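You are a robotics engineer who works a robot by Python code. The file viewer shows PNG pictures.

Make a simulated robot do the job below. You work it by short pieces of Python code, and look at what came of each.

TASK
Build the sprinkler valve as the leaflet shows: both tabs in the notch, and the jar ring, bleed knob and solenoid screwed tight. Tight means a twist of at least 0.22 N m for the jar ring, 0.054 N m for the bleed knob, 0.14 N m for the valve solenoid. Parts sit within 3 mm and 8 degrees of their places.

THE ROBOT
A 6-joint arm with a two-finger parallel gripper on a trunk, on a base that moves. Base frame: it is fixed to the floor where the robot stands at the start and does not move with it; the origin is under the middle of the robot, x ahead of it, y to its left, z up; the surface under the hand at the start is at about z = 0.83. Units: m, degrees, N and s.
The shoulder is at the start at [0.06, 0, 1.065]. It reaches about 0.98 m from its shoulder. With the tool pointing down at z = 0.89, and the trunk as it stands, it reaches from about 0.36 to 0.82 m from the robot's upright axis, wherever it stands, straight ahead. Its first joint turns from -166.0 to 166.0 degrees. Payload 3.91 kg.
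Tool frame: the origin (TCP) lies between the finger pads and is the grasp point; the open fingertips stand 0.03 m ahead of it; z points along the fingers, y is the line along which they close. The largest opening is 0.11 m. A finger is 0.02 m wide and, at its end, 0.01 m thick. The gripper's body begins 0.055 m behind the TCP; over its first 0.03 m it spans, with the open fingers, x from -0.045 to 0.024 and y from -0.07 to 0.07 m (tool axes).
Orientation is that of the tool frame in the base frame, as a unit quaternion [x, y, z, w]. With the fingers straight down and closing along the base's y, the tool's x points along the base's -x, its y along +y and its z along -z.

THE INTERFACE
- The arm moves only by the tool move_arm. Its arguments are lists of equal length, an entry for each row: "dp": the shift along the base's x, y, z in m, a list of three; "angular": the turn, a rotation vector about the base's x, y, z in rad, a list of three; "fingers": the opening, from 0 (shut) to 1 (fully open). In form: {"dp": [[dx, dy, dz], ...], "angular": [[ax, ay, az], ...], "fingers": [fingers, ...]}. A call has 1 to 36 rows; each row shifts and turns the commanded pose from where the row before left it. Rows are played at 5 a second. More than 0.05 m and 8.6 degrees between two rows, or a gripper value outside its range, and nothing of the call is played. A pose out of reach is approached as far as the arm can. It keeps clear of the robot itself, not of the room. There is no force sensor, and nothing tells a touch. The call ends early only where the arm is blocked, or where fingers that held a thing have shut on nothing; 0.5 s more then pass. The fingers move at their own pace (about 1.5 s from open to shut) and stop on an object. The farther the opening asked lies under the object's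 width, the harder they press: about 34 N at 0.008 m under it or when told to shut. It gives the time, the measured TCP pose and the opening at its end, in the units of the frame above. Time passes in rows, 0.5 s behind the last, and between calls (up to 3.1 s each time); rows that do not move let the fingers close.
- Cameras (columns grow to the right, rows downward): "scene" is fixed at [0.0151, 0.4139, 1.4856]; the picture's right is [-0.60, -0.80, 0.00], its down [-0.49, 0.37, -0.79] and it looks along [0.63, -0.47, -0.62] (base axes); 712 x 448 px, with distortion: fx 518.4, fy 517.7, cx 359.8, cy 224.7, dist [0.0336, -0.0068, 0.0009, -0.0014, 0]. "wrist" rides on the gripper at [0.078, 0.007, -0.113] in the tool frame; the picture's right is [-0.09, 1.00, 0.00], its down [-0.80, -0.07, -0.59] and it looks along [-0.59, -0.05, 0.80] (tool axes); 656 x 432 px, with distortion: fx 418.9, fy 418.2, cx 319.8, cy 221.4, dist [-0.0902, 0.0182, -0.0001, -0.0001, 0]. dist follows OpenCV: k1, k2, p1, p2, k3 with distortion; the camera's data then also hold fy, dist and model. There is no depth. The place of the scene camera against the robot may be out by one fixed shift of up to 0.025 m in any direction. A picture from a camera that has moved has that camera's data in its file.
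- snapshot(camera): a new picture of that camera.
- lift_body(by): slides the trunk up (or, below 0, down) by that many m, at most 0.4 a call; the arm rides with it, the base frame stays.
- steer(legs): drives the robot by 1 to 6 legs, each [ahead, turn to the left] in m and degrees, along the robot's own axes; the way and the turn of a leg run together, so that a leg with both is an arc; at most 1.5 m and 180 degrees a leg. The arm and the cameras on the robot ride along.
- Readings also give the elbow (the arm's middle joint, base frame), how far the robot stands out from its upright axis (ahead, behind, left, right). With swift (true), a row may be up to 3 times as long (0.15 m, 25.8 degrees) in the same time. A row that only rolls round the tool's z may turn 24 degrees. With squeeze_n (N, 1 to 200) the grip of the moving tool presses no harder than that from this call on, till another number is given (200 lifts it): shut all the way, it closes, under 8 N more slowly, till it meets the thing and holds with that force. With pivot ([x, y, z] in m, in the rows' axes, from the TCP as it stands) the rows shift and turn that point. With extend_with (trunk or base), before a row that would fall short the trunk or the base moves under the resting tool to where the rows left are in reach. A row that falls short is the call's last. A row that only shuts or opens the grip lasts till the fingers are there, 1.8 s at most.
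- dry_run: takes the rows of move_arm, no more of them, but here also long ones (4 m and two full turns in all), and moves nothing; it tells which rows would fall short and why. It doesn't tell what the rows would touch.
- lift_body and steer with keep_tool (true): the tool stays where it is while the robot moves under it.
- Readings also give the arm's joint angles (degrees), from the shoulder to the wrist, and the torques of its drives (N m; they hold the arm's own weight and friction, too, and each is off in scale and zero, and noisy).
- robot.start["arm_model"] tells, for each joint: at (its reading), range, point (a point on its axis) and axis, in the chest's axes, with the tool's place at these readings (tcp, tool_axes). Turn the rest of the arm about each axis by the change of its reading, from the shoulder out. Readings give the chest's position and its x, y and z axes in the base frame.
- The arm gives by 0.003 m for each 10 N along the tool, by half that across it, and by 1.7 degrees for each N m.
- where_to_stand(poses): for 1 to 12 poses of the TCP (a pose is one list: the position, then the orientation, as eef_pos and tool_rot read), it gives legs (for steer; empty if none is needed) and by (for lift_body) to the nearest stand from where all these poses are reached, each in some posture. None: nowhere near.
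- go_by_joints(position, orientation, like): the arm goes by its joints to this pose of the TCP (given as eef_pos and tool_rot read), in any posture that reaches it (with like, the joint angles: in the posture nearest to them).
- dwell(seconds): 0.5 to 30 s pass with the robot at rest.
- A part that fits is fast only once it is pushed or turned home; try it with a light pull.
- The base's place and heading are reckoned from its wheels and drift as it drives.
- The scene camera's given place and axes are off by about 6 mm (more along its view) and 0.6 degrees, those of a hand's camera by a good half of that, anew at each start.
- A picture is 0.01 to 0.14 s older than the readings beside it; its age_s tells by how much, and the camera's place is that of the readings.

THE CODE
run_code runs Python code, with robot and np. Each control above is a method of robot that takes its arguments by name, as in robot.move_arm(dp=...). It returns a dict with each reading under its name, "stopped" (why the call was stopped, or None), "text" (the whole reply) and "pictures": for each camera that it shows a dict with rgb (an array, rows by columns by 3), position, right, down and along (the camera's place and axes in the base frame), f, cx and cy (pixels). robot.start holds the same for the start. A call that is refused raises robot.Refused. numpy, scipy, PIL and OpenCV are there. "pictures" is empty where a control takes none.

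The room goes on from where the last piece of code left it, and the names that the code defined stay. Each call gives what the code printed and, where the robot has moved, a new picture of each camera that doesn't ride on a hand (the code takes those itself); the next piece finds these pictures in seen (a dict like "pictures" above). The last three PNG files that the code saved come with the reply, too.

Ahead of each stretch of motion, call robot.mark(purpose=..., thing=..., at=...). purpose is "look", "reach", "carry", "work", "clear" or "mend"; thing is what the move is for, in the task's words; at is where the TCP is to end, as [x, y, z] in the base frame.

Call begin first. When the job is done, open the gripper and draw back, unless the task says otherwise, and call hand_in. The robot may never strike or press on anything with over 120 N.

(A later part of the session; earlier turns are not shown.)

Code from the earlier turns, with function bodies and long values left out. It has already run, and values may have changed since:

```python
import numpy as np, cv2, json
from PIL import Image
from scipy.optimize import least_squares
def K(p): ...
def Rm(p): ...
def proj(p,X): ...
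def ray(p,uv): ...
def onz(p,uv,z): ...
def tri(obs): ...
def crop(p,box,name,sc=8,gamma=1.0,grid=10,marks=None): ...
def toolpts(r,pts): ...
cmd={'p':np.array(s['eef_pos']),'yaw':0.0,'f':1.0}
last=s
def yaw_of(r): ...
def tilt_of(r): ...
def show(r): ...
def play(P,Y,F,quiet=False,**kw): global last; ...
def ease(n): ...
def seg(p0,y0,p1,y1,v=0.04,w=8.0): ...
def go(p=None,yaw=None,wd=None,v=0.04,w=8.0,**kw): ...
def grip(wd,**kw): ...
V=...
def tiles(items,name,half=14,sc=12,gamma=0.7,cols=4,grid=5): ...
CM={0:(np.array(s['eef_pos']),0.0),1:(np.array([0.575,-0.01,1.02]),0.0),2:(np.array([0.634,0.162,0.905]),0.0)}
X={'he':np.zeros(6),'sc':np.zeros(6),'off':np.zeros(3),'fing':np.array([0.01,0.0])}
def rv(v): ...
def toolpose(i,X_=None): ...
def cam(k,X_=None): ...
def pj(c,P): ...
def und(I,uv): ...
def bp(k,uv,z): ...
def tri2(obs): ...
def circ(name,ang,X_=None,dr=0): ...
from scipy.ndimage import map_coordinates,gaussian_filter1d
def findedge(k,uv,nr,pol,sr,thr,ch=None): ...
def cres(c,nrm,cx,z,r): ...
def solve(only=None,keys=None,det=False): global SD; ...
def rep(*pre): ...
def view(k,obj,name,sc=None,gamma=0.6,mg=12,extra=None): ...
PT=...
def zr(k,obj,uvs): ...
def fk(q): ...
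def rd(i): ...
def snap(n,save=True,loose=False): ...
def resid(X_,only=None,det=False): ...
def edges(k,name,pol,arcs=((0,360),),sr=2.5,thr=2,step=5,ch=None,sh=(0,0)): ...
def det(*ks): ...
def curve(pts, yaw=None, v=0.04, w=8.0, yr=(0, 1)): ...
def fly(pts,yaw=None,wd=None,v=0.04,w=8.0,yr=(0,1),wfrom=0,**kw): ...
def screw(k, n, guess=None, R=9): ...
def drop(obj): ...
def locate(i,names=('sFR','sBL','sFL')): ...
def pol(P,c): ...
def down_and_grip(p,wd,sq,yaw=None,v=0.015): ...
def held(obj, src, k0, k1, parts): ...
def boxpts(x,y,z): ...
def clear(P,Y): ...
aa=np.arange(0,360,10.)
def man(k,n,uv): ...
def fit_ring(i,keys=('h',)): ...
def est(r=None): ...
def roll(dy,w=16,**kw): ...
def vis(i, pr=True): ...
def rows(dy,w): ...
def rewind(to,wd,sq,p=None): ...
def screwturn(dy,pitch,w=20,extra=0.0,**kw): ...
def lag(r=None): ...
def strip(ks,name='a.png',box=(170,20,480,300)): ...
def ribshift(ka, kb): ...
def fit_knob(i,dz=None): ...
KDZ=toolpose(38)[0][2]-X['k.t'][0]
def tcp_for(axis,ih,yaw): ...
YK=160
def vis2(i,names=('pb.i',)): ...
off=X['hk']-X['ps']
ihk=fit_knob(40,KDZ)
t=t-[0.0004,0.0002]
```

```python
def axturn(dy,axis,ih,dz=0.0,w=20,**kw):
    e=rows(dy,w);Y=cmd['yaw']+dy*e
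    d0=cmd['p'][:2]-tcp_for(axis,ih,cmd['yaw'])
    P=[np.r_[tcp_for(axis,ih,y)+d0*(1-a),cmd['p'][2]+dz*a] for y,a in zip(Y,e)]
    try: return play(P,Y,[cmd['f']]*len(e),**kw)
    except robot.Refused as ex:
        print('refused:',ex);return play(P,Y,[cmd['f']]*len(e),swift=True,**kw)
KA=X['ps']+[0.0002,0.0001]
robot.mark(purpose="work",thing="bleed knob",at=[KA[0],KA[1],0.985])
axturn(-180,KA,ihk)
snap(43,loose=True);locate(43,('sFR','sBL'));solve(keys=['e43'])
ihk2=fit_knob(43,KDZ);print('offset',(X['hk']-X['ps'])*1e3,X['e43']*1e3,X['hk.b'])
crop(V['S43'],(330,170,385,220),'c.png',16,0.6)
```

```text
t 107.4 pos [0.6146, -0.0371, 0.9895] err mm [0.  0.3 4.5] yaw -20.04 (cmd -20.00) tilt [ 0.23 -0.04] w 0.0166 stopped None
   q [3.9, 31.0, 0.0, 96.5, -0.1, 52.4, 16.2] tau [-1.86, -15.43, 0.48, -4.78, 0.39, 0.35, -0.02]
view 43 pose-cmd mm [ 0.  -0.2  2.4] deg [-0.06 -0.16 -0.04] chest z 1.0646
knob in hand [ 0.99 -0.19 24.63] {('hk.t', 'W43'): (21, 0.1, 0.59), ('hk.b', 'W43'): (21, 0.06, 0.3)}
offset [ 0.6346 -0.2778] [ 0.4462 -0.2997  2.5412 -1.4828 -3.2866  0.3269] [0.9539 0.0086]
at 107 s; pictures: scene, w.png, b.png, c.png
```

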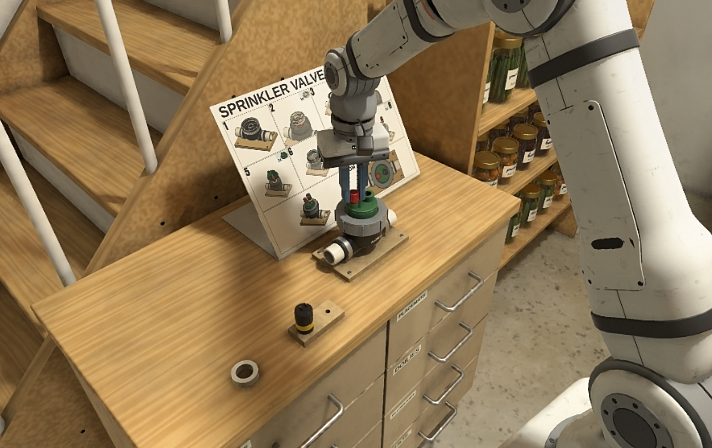

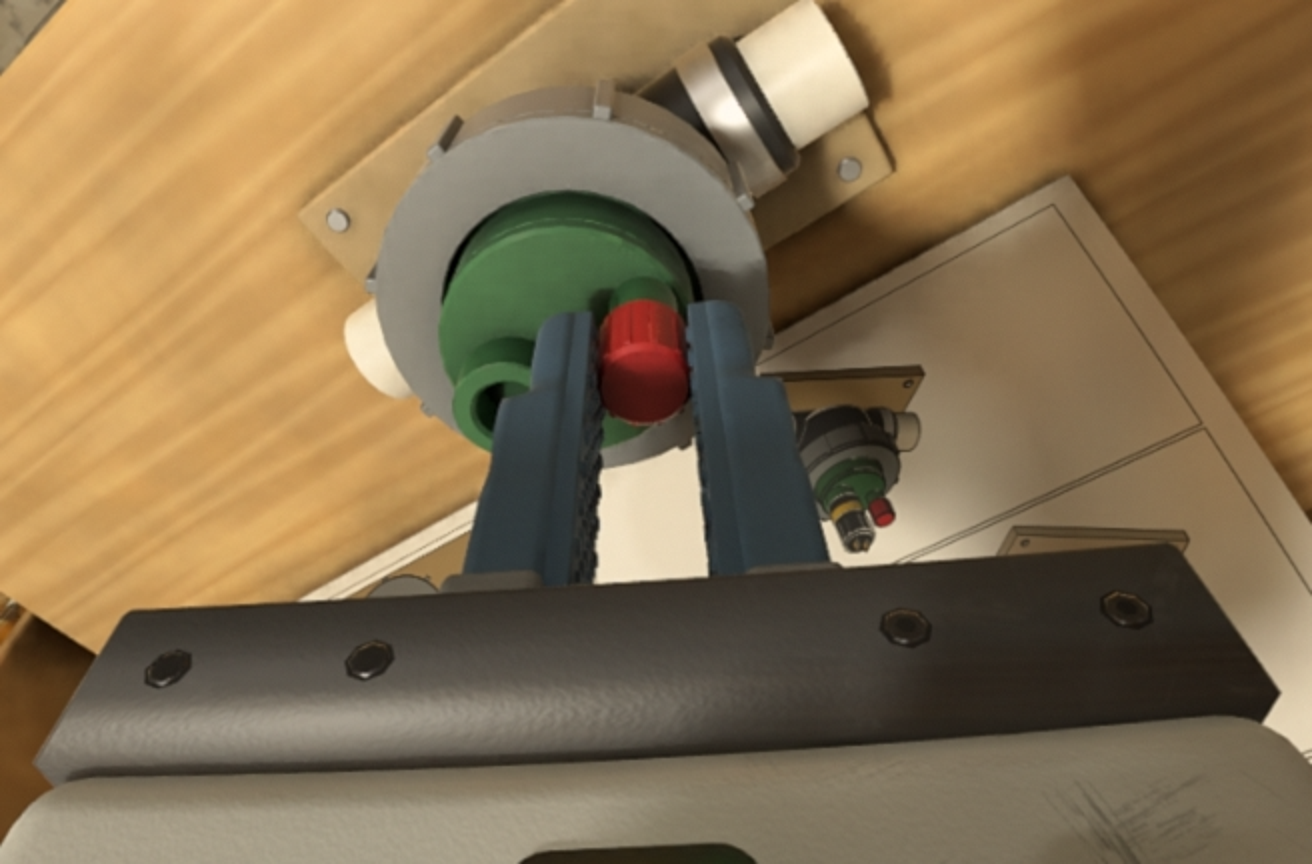

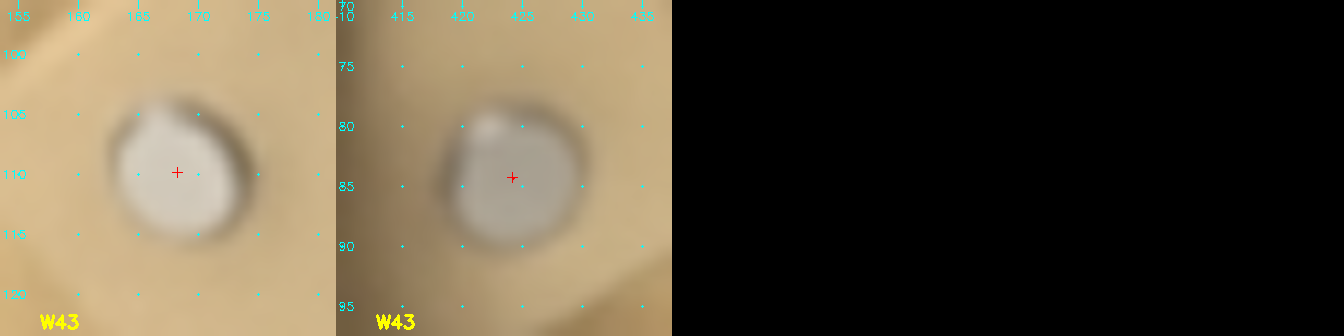

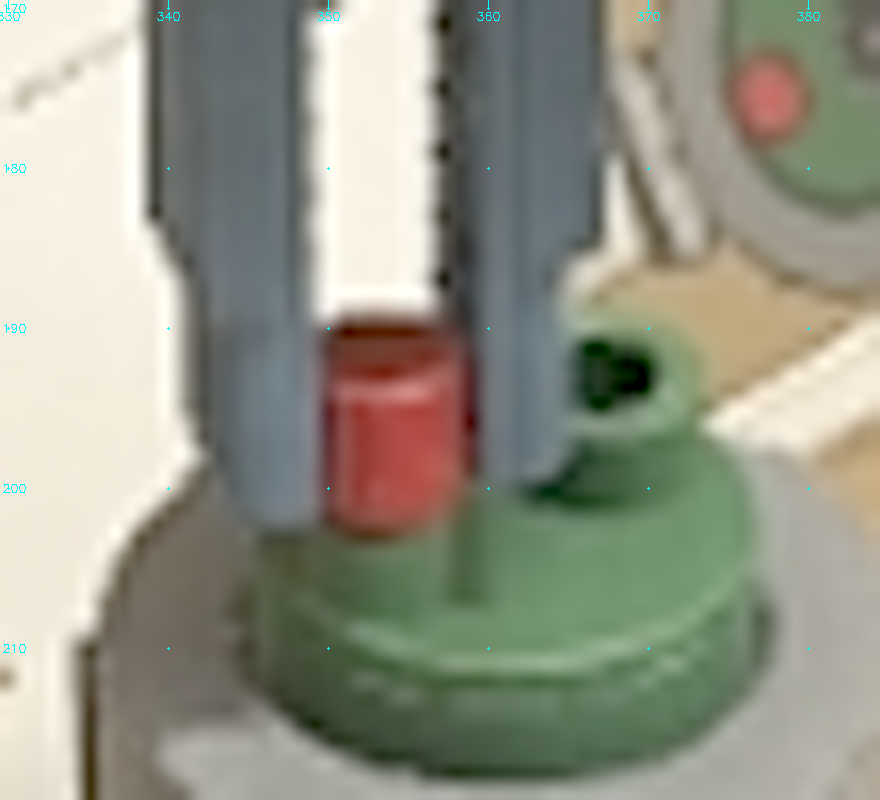

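```python
KA=X['ps']+[0.0004,0.0]
axturn(-150,KA,ihk)
snap(44,loose=True)
PT['sBR']={'W14':screw('W14',None,(236.5,183),R=7),'W26':screw('W26',None,(475.5,55))};X['sBR'],e=tri2(PT['sBR']);print(X['sBR'],e,X['sFR']+X['sBL']-X['sFL'])
solve(keys=['e44']);vis2(44)
ihk2=fit_knob(44,KDZ);print('offset',(X['hk']-X['ps'])*1e3,X['e44']*1e3,X['hk.b'])
```

```text
t 109.5 pos [0.6112, -0.0374, 0.9865] err mm [-1.8  0.2  1.5] yaw -170.13 (cmd -170.00) tilt [0. 0.] w 0.0166 stopped None
   q [3.9, 30.8, 0.0, 96.9, 0.0, 52.4, 166.2] tau [-0.63, -16.66, 0.5, -6.1, -0.01, -0.01, 0.03]
view 44 pose-cmd mm [-1.4 -0.1  1.5] deg [ 0.    0.05 -0.12] chest z 1.0646
[ 0.6684 -0.1224  0.8405] [-0.  0. -0. -0.] [ 0.6686 -0.1226  0.8402]
knob in hand [ 0.82 -0.11 24.63] {('hk.t', 'W44'): (21, 0.8, 0.45), ('hk.b', 'W44'): (21, 0.5, 0.16)}
offset [-0.5467 -0.4125] [-0.8427 -0.4008  0.288   0.6207  0.2969 -1.8926] [0.9517 0.0086]
at 109 s; pictures: scene, w.png
```

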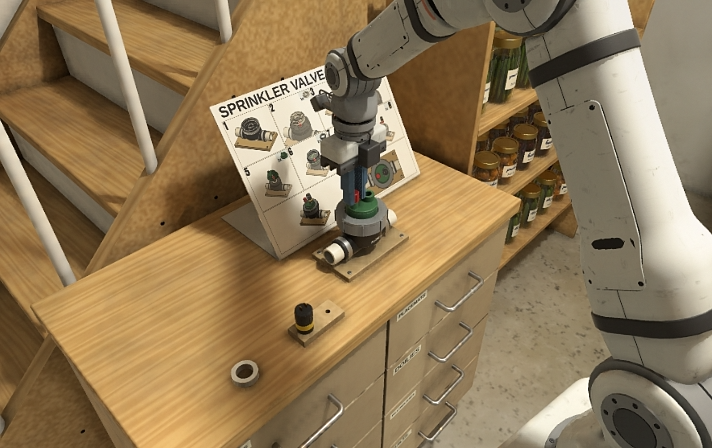

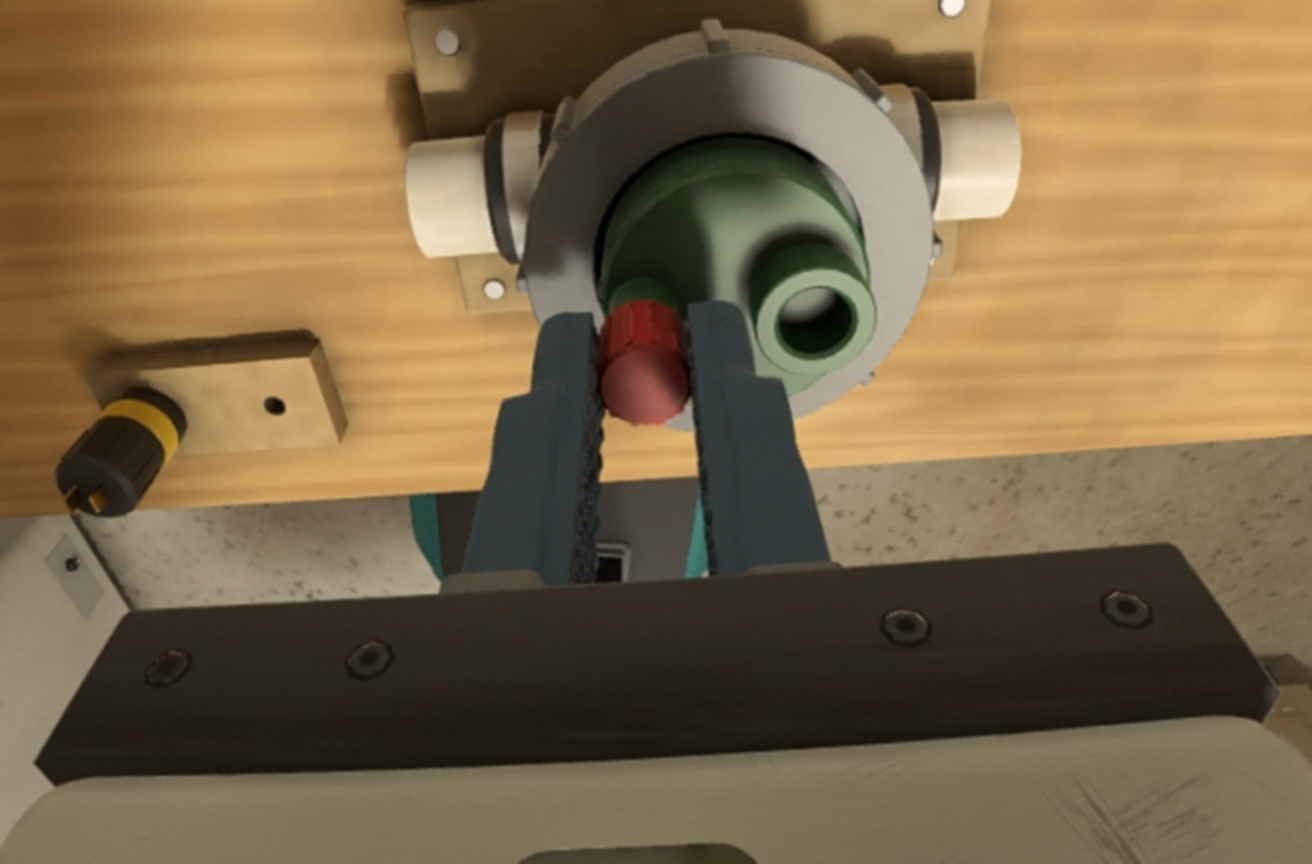

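```python
locate(44,('sBL','sFL'));solve(keys=['e44']);fit_knob(44,KDZ);print('offset',(X['hk']-X['ps'])*1e3,X['e44']*1e3,X['hk.b'])
KA=X['ps']+[0.0003,0.0]
def rewind(to,wd,sq,p=None):
    p=cmd['p'].copy() if p is None else np.array(p);y=cmd['yaw'];e=rows(to-y,23)
    P=[cmd['p']]+[cmd['p']+(p-cmd['p'])*a for a in e]+[p];Y=[y]+list(y+(to-y)*e)+[to];F=[wd/.11]*(len(e)+1)+[0]
    return play(P,Y,F,squeeze_n=sq)
rewind(160,0.027,7,np.r_[KA,0.985])
snap(45,loose=True,save=False);n=45;ks=['W45']
for d in(-135,-100,-95):
    screwturn(d,0.0015);n+=1;snap(n,loose=True,save=False);ks.append('W%d'%n)
    if last['joint torques'][6]>0.13 or last['stopped']: break
strip(ks,box=(275,125,370,225))
```

```text
knob in hand [ 0.82 -0.11 24.63] {('hk.t', 'W44'): (21, 0.8, 0.45), ('hk.b', 'W44'): (21, 0.49, 0.17)}
offset [-0.8541 -0.4658] [-1.1327 -0.5147 -0.2801  3.0537  0.9638 -2.5355] [0.9511 0.0086]
t 114.4 pos [0.6148, -0.0387, 0.9865] err mm [ 1.1 -1.4  1.5] yaw 160.19 (cmd 160.00) tilt [0. 0.] w 0.0173 stopped None
   q [3.9, 31.2, 0.0, 96.4, 0.1, 52.5, -164.1] tau [-0.96, -17.6, 0.39, -6.97, -0.05, -0.1, 0.06]
view 45 pose-cmd mm [ 1.  -0.5  0.4] deg [0.04 0.04 0.16] chest z 1.0646
t 116.4 pos [0.6141, -0.0368, 0.9863] err mm [0.4 0.5 1.9] yaw 24.96 (cmd 25.00) tilt [ 0.16 -0.2 ] w 0.0167 stopped None
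   q [3.8, 31.0, 0.0, 96.8, -0.2, 52.0, -28.7] tau [-0.57, -17.63, 0.67, -7.2, 0.03, 0.05, 0.03]
view 46 pose-cmd mm [0.4 0.2 0.4] deg [-0.18 -0.18 -0.01] chest z 1.0646
t 117.9 pos [0.6143, -0.0369, 0.986] err mm [0.6 0.4 2. ] yaw -75.30 (cmd -75.00) tilt [-0.07 -0.09] w 0.0167 stopped None
   q [3.8, 31.2, 0.0, 96.5, -0.1, 52.4, 71.5] tau [-0.55, -17.76, 0.23, -6.74, -0.01, 0.01, 0.02]
view 47 pose-cmd mm [0.8 0.3 0.8] deg [-0.08  0.08 -0.27] chest z 1.0646
t 119.5 pos [0.6151, -0.0377, 0.9852] err mm [ 1.4 -0.4  1.6] yaw -170.13 (cmd -170.00) tilt [ 0.12 -0.1 ] w 0.0167 stopped None
   q [3.9, 31.2, 0.0, 96.6, 0.1, 52.2, 166.3] tau [-1.02, -17.01, 0.57, -5.58, 0.04, -0.06, 0.03]
view 48 pose-cmd mm [ 0.9 -0.2  0.6] deg [-0.01 -0.07 -0.2 ] chest z 1.0646
at 119 s; pictures: scene, b.png, a.png
```

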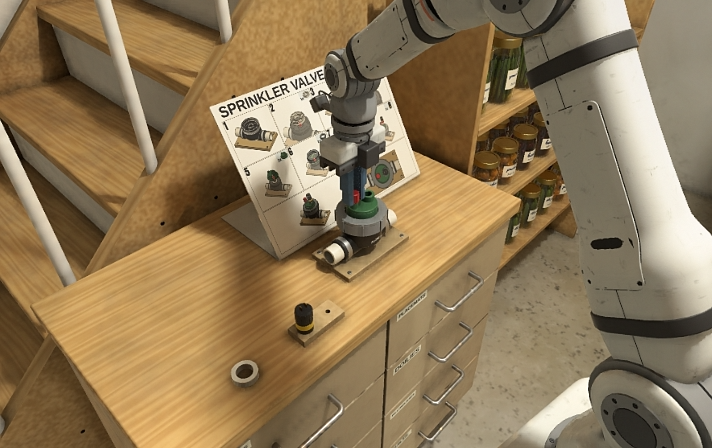

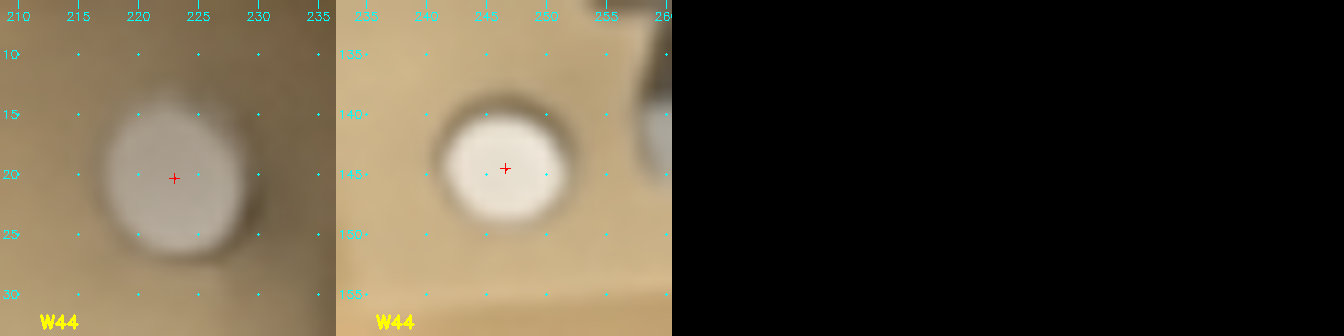

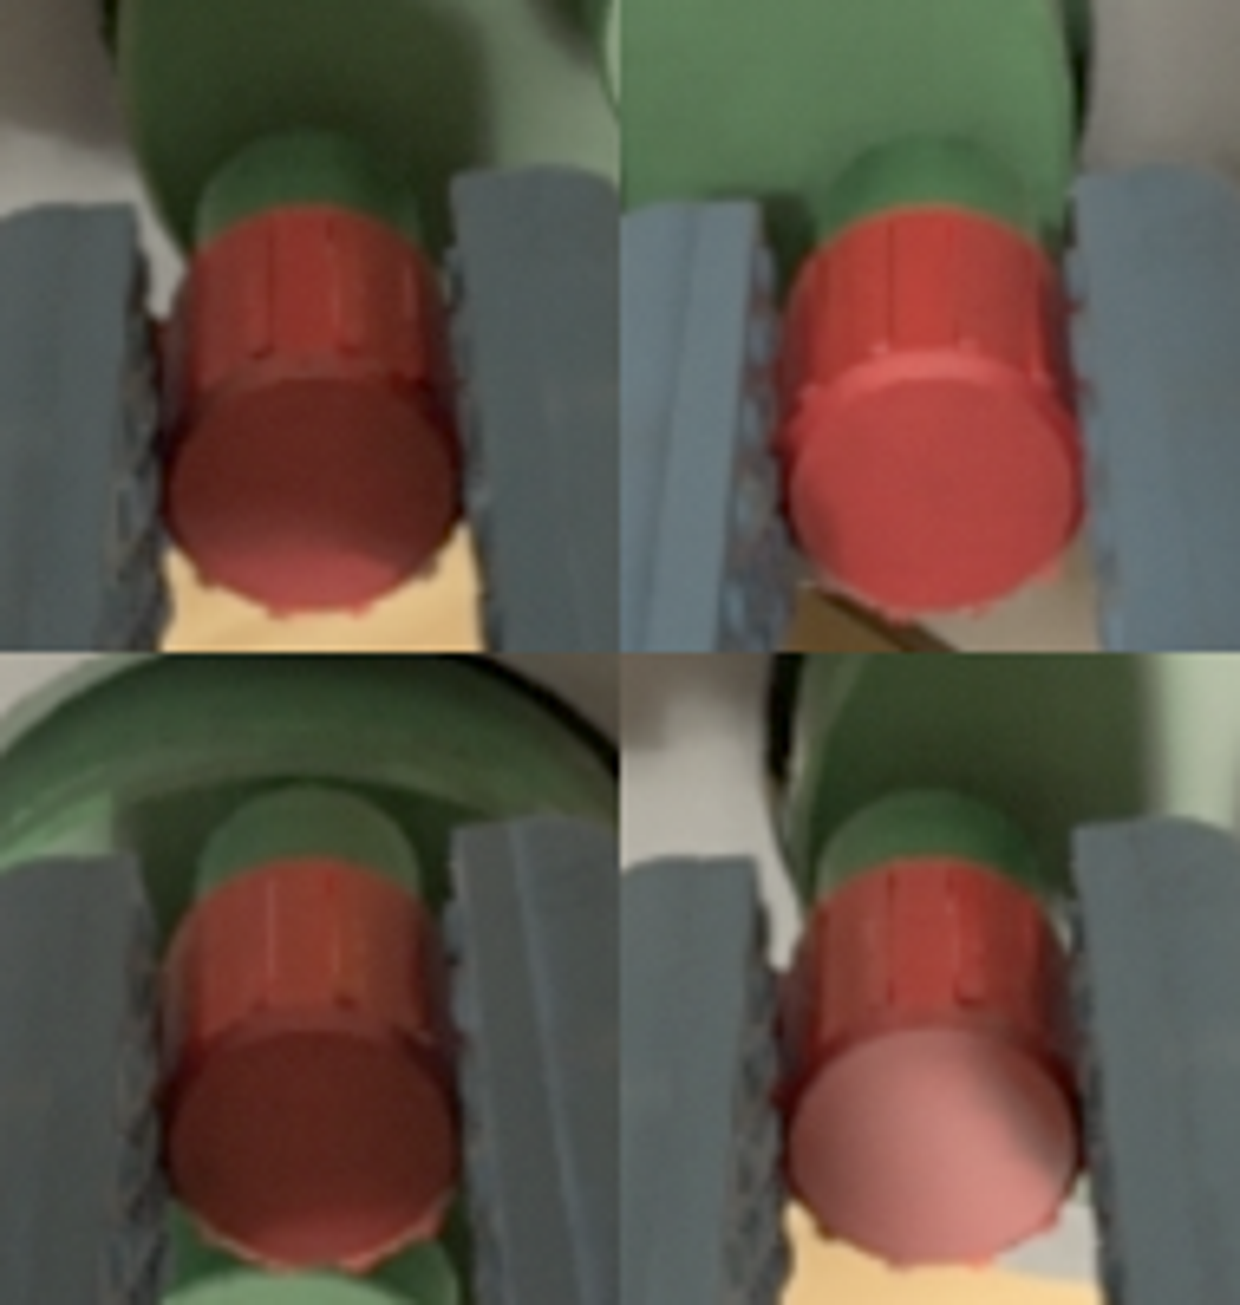

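```python
def knobphase(k):
    im=V[k]['rgb'].astype(float);g=(im[...,0]-im[...,1])/(im[...,0]+im[...,1]+10)
    a=np.radians(np.arange(-60,60,1.5));rs=np.arange(0.75,1.3,0.005);c=np.array([322.7,197.5]);o=[]
    for t_ in a:
        pr=map_coordinates(g,[c[1]+rs*20.2*np.cos(t_),c[0]+rs*24*np.sin(t_)],order=1);hi=pr[:15].mean();lo=pr[-15:].mean()
        o.append(np.clip((pr-lo)/(hi-lo),0,1).sum()*0.005)
    o=np.array(o);A=np.c_[np.cos(12*a),np.sin(12*a),np.ones(len(a)),a,a*a,a**3];x=np.linalg.lstsq(A,o,rcond=None)[0]
    return round(float(np.degrees(np.arctan2(x[1],x[0]))/12),1),round(float(np.hypot(x[0],x[1])),3)
print([knobphase('W%d'%i) for i in range(45,49)])
```

```text
[(-11.2, 0.017), (14.1, 0.012), (-12.3, 0.024), (-14.3, 0.026)]
at 119 s; pictures: none, as the robot has not moved
```

```python
rewind(160,0.027,7,np.r_[KA-[0.0003,0],cmd['p'][2]])
snap(49,loose=True,save=False);n=49;ks=['W49'];ph0=knobphase('W49')[0]
for d in(-105,-75,-75,-75):
    screwturn(d,0.0015);n+=1;snap(n,loose=True,save=False);ks.append('W%d'%n);ph=knobphase(ks[-1]);sl=(ph[0]-ph0+15)%30-15;print('   slip',sl,ph)
    if last['joint torques'][6]>0.12 or last['stopped'] or abs(sl)>6: break
strip(ks[:1]+ks[1:][-3:],box=(275,125,370,225))
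```

```text
t 124.6 pos [0.6132, -0.0384, 0.9852] err mm [-0.2 -1.1  1.6] yaw 160.08 (cmd 160.00) tilt [0.13 0.09] w 0.0167 stopped None
   q [3.9, 31.1, 0.0, 96.9, 0.1, 51.9, -164.1] tau [-0.56, -18.55, 0.66, -6.66, 0.05, 0.01, 0.01]
view 49 pose-cmd mm [-0.  -0.5 -0. ] deg [ 0.08 -0.12  0.1 ] chest z 1.0645
t 126.4 pos [0.6136, -0.0384, 0.985] err mm [ 0.2 -1.1  1.8] yaw 54.92 (cmd 55.00) tilt [0.05 0.15] w 0.0167 stopped None
   q [3.9, 31.2, 0.0, 96.8, 0.1, 51.9, -58.9] tau [-0.2, -17.95, 0.21, -7.22, 0.01, 0.11, 0.05]
view 50 pose-cmd mm [ 0.2 -0.5  0.2] deg [ 0.11 -0.08 -0.07] chest z 1.0646
   slip 5.399999999999999 (-4.8, 0.005)
t 127.8 pos [0.6135, -0.0387, 0.985] err mm [ 0.1 -1.4  2.1] yaw -20.04 (cmd -20.00) tilt [ 0.11 -0.02] w 0.0167 stopped None
   q [3.9, 31.2, 0.0, 96.8, -0.1, 51.9, 16.2] tau [-0.37, -18.82, 0.46, -7.3, -0.04, 0.1, 0.04]
view 51 pose-cmd mm [ 0.5 -0.8  0.6] deg [-0.05 -0.11 -0.04] chest z 1.0645
   slip -0.5 (-10.7, 0.007)
t 129.2 pos [0.614, -0.0381, 0.9829] err mm [ 0.6 -0.8  0.3] yaw -95.19 (cmd -95.00) tilt [-0.07  0.25] w 0.0167 stopped None
   q [4.0, 31.4, 0.0, 96.6, 0.2, 52.1, 90.9] tau [-0.22, -17.75, 0.26, -6.54, -0.25, 0.04, -0.01]
view 52 pose-cmd mm [ 0.9 -0.5 -0.5] deg [ 0.21  0.08 -0.11] chest z 1.0646
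   slip -3.9000000000000004 (-14.1, 0.007)
t 130.6 pos [0.6136, -0.038, 0.9827] err mm [ 0.2 -0.7  0.5] yaw -170.02 (cmd -170.00) tilt [0.09 0.24] w 0.0167 stopped None
   q [4.0, 31.3, 0.0, 96.8, 0.2, 51.9, 166.0] tau [-1.1, -17.63, 0.35, -7.53, -0.02, 0.06, 0.03]
view 53 pose-cmd mm [ 0.2 -0.6 -0.3] deg [ 0.2  -0.06 -0.07] chest z 1.0646
   slip -3.5 (-13.7, 0.016)
at 131 s; pictures: scene, a.png
```

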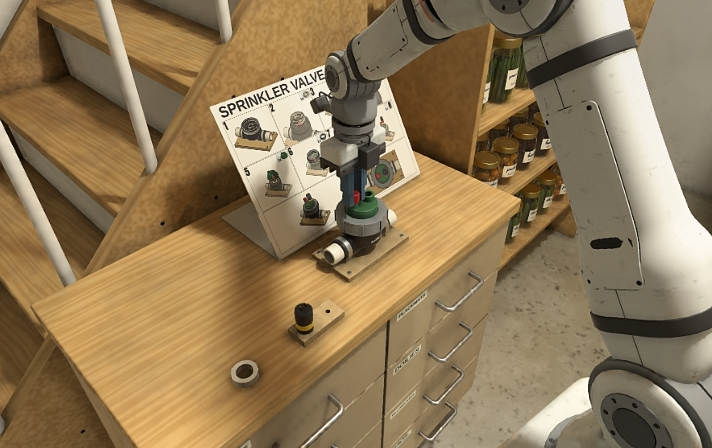

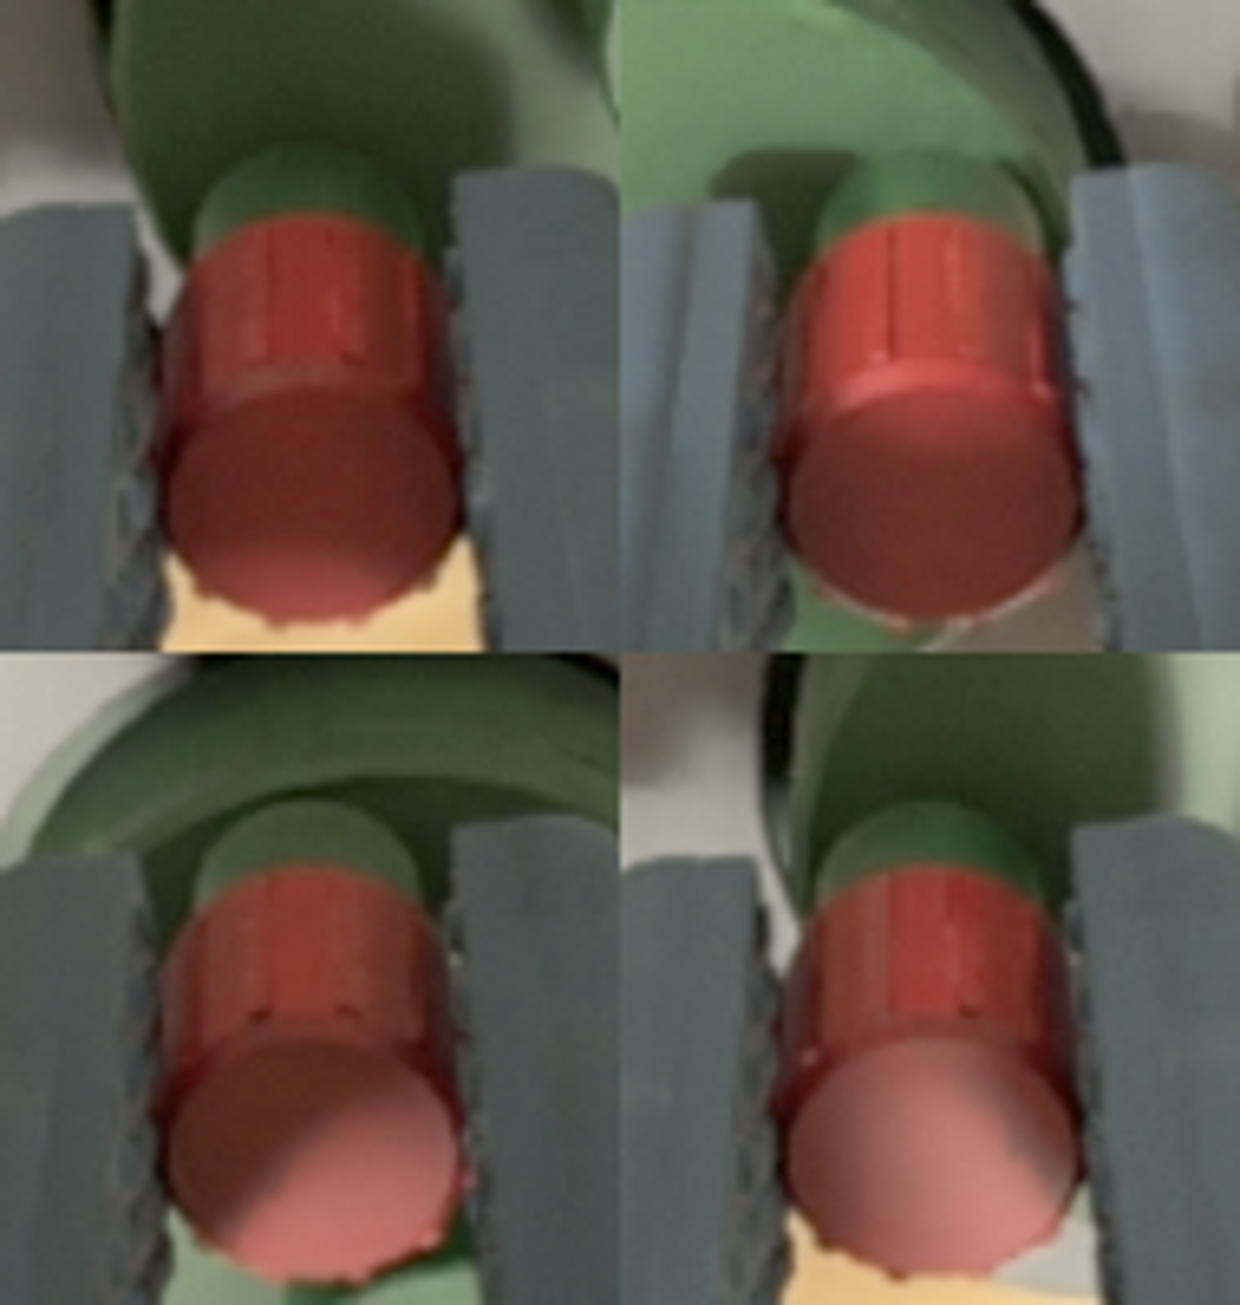

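```python
def gap(i):
    k='W%d'%i;im=V[k]['rgb'].astype(float);pr=im[130:165,318:324].mean(1)
    re=pr[:,0]-pr[:,1];d=np.diff(re);j=np.argmax(d);w=d[j-2:j+3].clip(0);return 130.5+(w*np.arange(j-2,j+3)).sum()/w.sum()
for i in(44,48,53):
    locate(i,('sBL','sFL'));solve(keys=['e%d'%i]);vis2(i)
    p,R=toolpose(i);a=np.radians(CM[i][1]+180);pt=lambda z:np.r_[X['ps']+0.0087*np.array([np.cos(a),np.sin(a)]),z]
    z=least_squares(lambda z:pj(cam('W%d'%i),pt(z[0]))[0,1]-gap(i),[0.952],x_scale=1e-3).x
    print(i,p,gap(i),'knob bottom',z,'port top',X['pb.o'][0])
Image.fromarray(np.hstack([cv2.resize(V[k]['rgb'][180:215,340:372],None,fx=13,fy=13,interpolation=cv2.INTER_CUBIC) for k in('S42','S45','S49')])).save('b.png')
```

```text
44 [ 0.6117 -0.0382  0.9845] 149.47137745974956 knob bottom [0.9526] port top 0.9505479613089871
48 [ 0.6147 -0.0374  0.9836] 156.32013201320132 knob bottom [0.9517] port top 0.9505479613089871
53 [ 0.6142 -0.0377  0.9807] 157.40434782608696 knob bottom [0.9506] port top 0.9505479613089871
at 131 s; pictures: b.png
```

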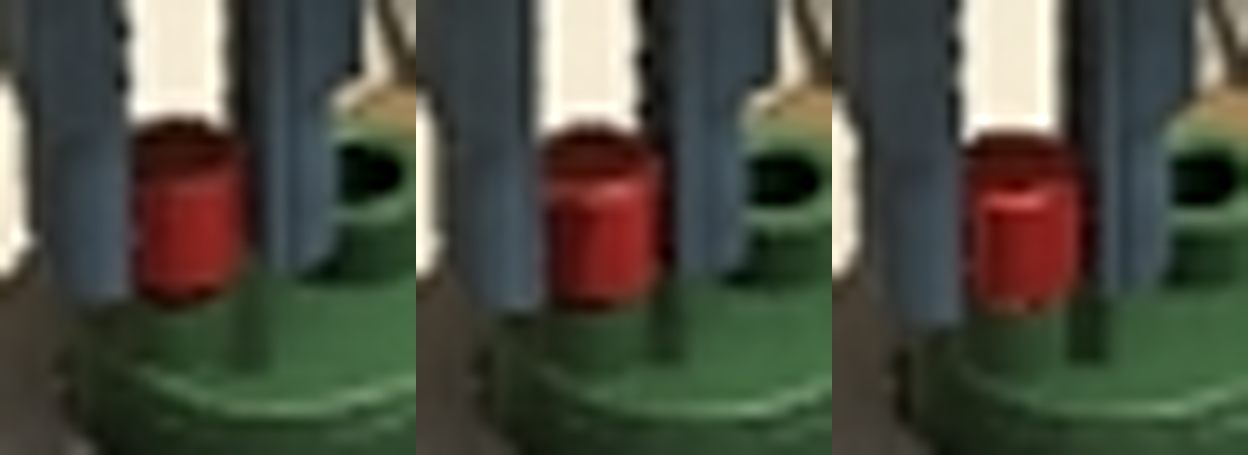

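```python
y=cmd['yaw'];p=np.r_[KA-[0.0003,-0.0002],cmd['p'][2]+0.0018];e=rows(270,23)
play([p]*(len(e)+2),[y]+list(y+270*e)+[y+270],[0.027/.11]*(len(e)+1)+[0],squeeze_n=7) if False else None
P=[cmd['p']]+[cmd['p']+(p-cmd['p'])*min(1,(j+1)/3) for j in range(len(e))]+[p]
Y=[y]+list(y+270*e)+[y+270];F=[0.027/.11]*(len(e)+1)+[0]
try: play(P,Y,F,squeeze_n=7)
except robot.Refused as ex: print(ex);play(P,Y,F,squeeze_n=7,swift=True)
snap(54,loose=True,save=False);n=54;ks=['W54'];ph0=knobphase('W54')[0]
for d in(-45,-40):
    screwturn(d,0.00125,w=15);n+=1;snap(n,loose=True,save=False);ks.append('W%d'%n);ph=knobphase(ks[-1]);sl=(ph[0]-ph0+15)%30-15;print('   slip',sl,ph)
    if last['joint torques'][6]>0.11 or last['stopped'] or abs(sl)>6: break
strip(ks[:1]+ks[1:][-3:],box=(275,125,370,225))
```

```text
t 135.1 pos [0.6134, -0.0381, 0.9852] err mm [-0.  -1.   1.2] yaw 99.98 (cmd 100.00) tilt [-0.09  0.07] w 0.0166 stopped None
   q [3.9, 31.1, 0.0, 96.7, 0.1, 52.2, -103.9] tau [-0.87, -18.12, 0.71, -7.13, 0.02, -0.02, 0.05]
view 54 pose-cmd mm [-0.  -0.6  0.2] deg [ 0.08  0.04 -0.04] chest z 1.0646
t 136.3 pos [0.6143, -0.0365, 0.9845] err mm [0.9 0.6 0.6] yaw 54.93 (cmd 55.00) tilt [0.36 0.06] w 0.0166 stopped None
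   q [3.9, 31.2, 0.0, 96.6, 0.1, 52.0, -58.9] tau [-0.72, -17.83, 0.68, -7.38, -0.08, 0.14, 0.03]
view 55 pose-cmd mm [ 1.3  0.1 -0.2] deg [ 0.06 -0.29 -0.07] chest z 1.0646
   slip 12.399999999999999 (4.2, 0.0)
at 136 s; pictures: scene, a.png
```

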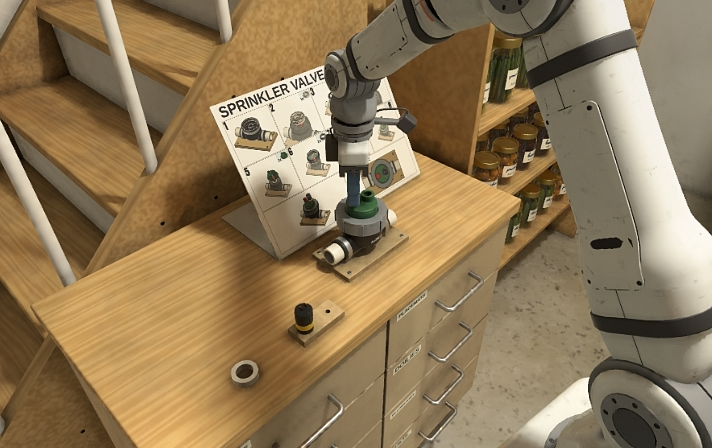

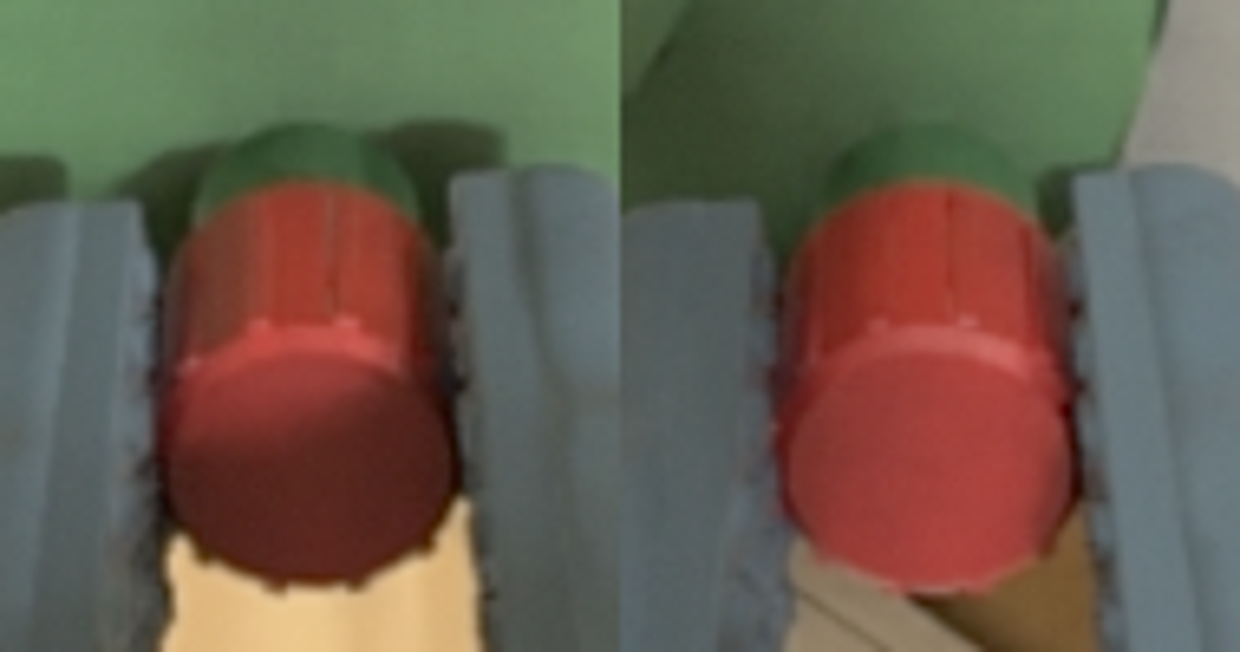

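```python
screwturn(-45,0.00125,w=15);snap(56,loose=True,save=False)
strip(['W55','W56'],box=(275,125,370,225))
```

```text
t 137.4 pos [0.6138, -0.0365, 0.9846] err mm [0.4 0.6 0.9] yaw 10.21 (cmd 10.00) tilt [ 0.25 -0.21] w 0.0167 stopped None
   q [3.8, 31.1, 0.0, 96.8, -0.1, 51.9, -13.9] tau [-0.62, -18.12, 0.2, -6.41, 0.06, 0.18, 0.04]
view 56 pose-cmd mm [0.7 0.5 0.1] deg [-0.15 -0.23  0.18] chest z 1.0646
at 137 s; pictures: scene, a.png
```

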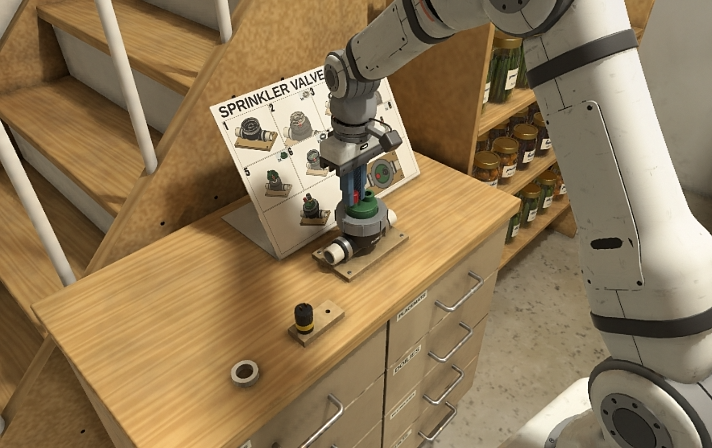

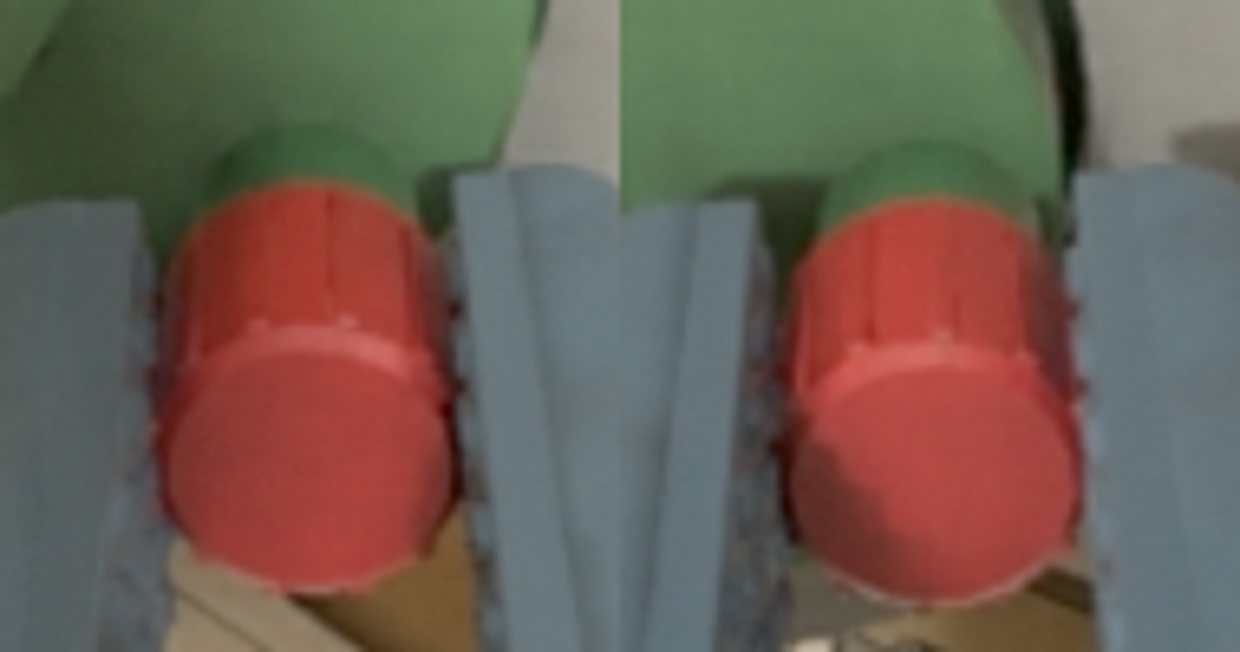

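```python
y=cmd['yaw'];p=cmd['p']
play([p]*4,[y,y-4,y-10,y-14],[0]*4,squeeze_n=11)
snap(57,loose=True,save=False)
print([robot.dwell(seconds=0.5)['joint torques'][6] for _ in range(2)])
strip(['W56','W57'],box=(275,125,370,225))
```

```text
t 138.5 pos [0.6123, -0.0375, 0.985] err mm [-1.1 -0.4  1.3] yaw -3.90 (cmd -4.00) tilt [0.35 0.1 ] w 0.0172 stopped None
   q [3.9, 31.0, 0.0, 96.9, 0.1, 51.7, 0.0] tau [0.14, -17.75, 0.29, -5.14, 0.01, 0.5, 0.13]
view 57 pose-cmd mm [ 0.4 -0.3  0.2] deg [ 0.08 -0.38  0.07] chest z 1.0646
[0.11, 0.05]
at 139 s; pictures: scene, a.png
```

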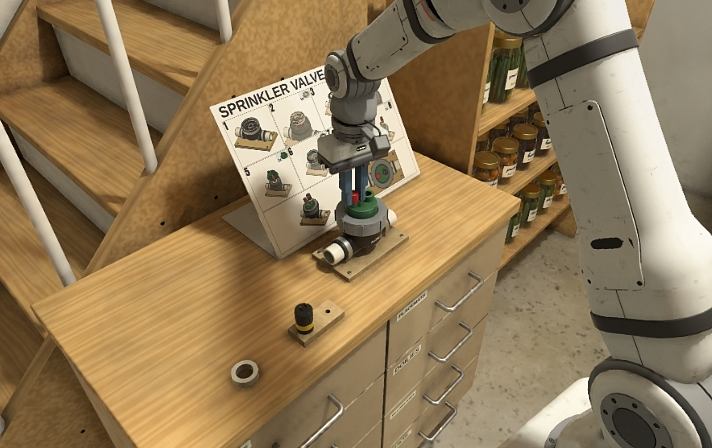

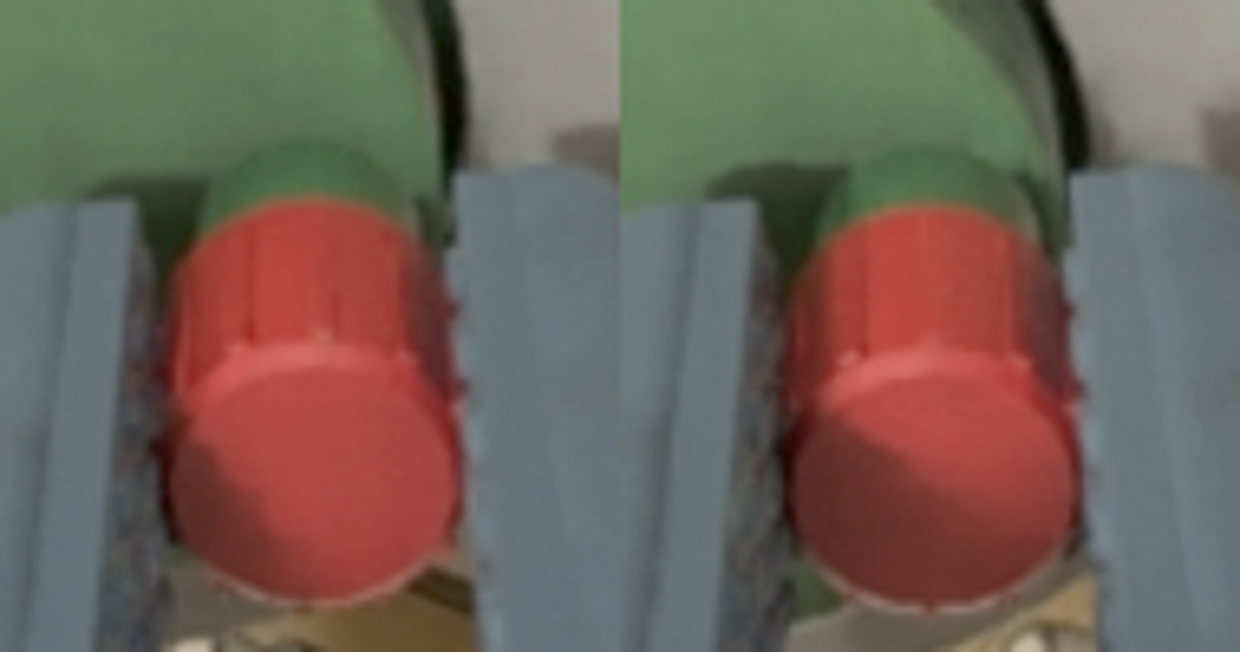

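```python
y=cmd['yaw'];p=cmd['p']
play([p]*3,[y,y-4,y-8],[0]*3,squeeze_n=14)
snap(58,loose=True,save=False)
print([robot.dwell(seconds=0.5)['joint torques'][6] for _ in range(2)])
strip(['W57','W58'],box=(275,125,370,225))
tiles([('W44',(58,225)),('W53',(55,230)),('W0',(617,60)),('S58',(303,318))],'b.png',half=42,sc=7,cols=2,grid=10)
```

```text
t 140.4 pos [0.6121, -0.0371, 0.985] err mm [-1.3  0.   1.3] yaw -11.82 (cmd -12.00) tilt [ 0.1  -0.13] w 0.0166 stopped None
   q [3.8, 31.1, 0.0, 96.8, -0.1, 52.0, 8.1] tau [0.3, -18.08, 0.6, -6.5, -0.19, 0.08, 0.11]
view 58 pose-cmd mm [0.  0.3 0.3] deg [-0.1  -0.1   0.17] chest z 1.0645
[0.18, 0.16]
at 141 s; pictures: scene, a.png, b.png
```

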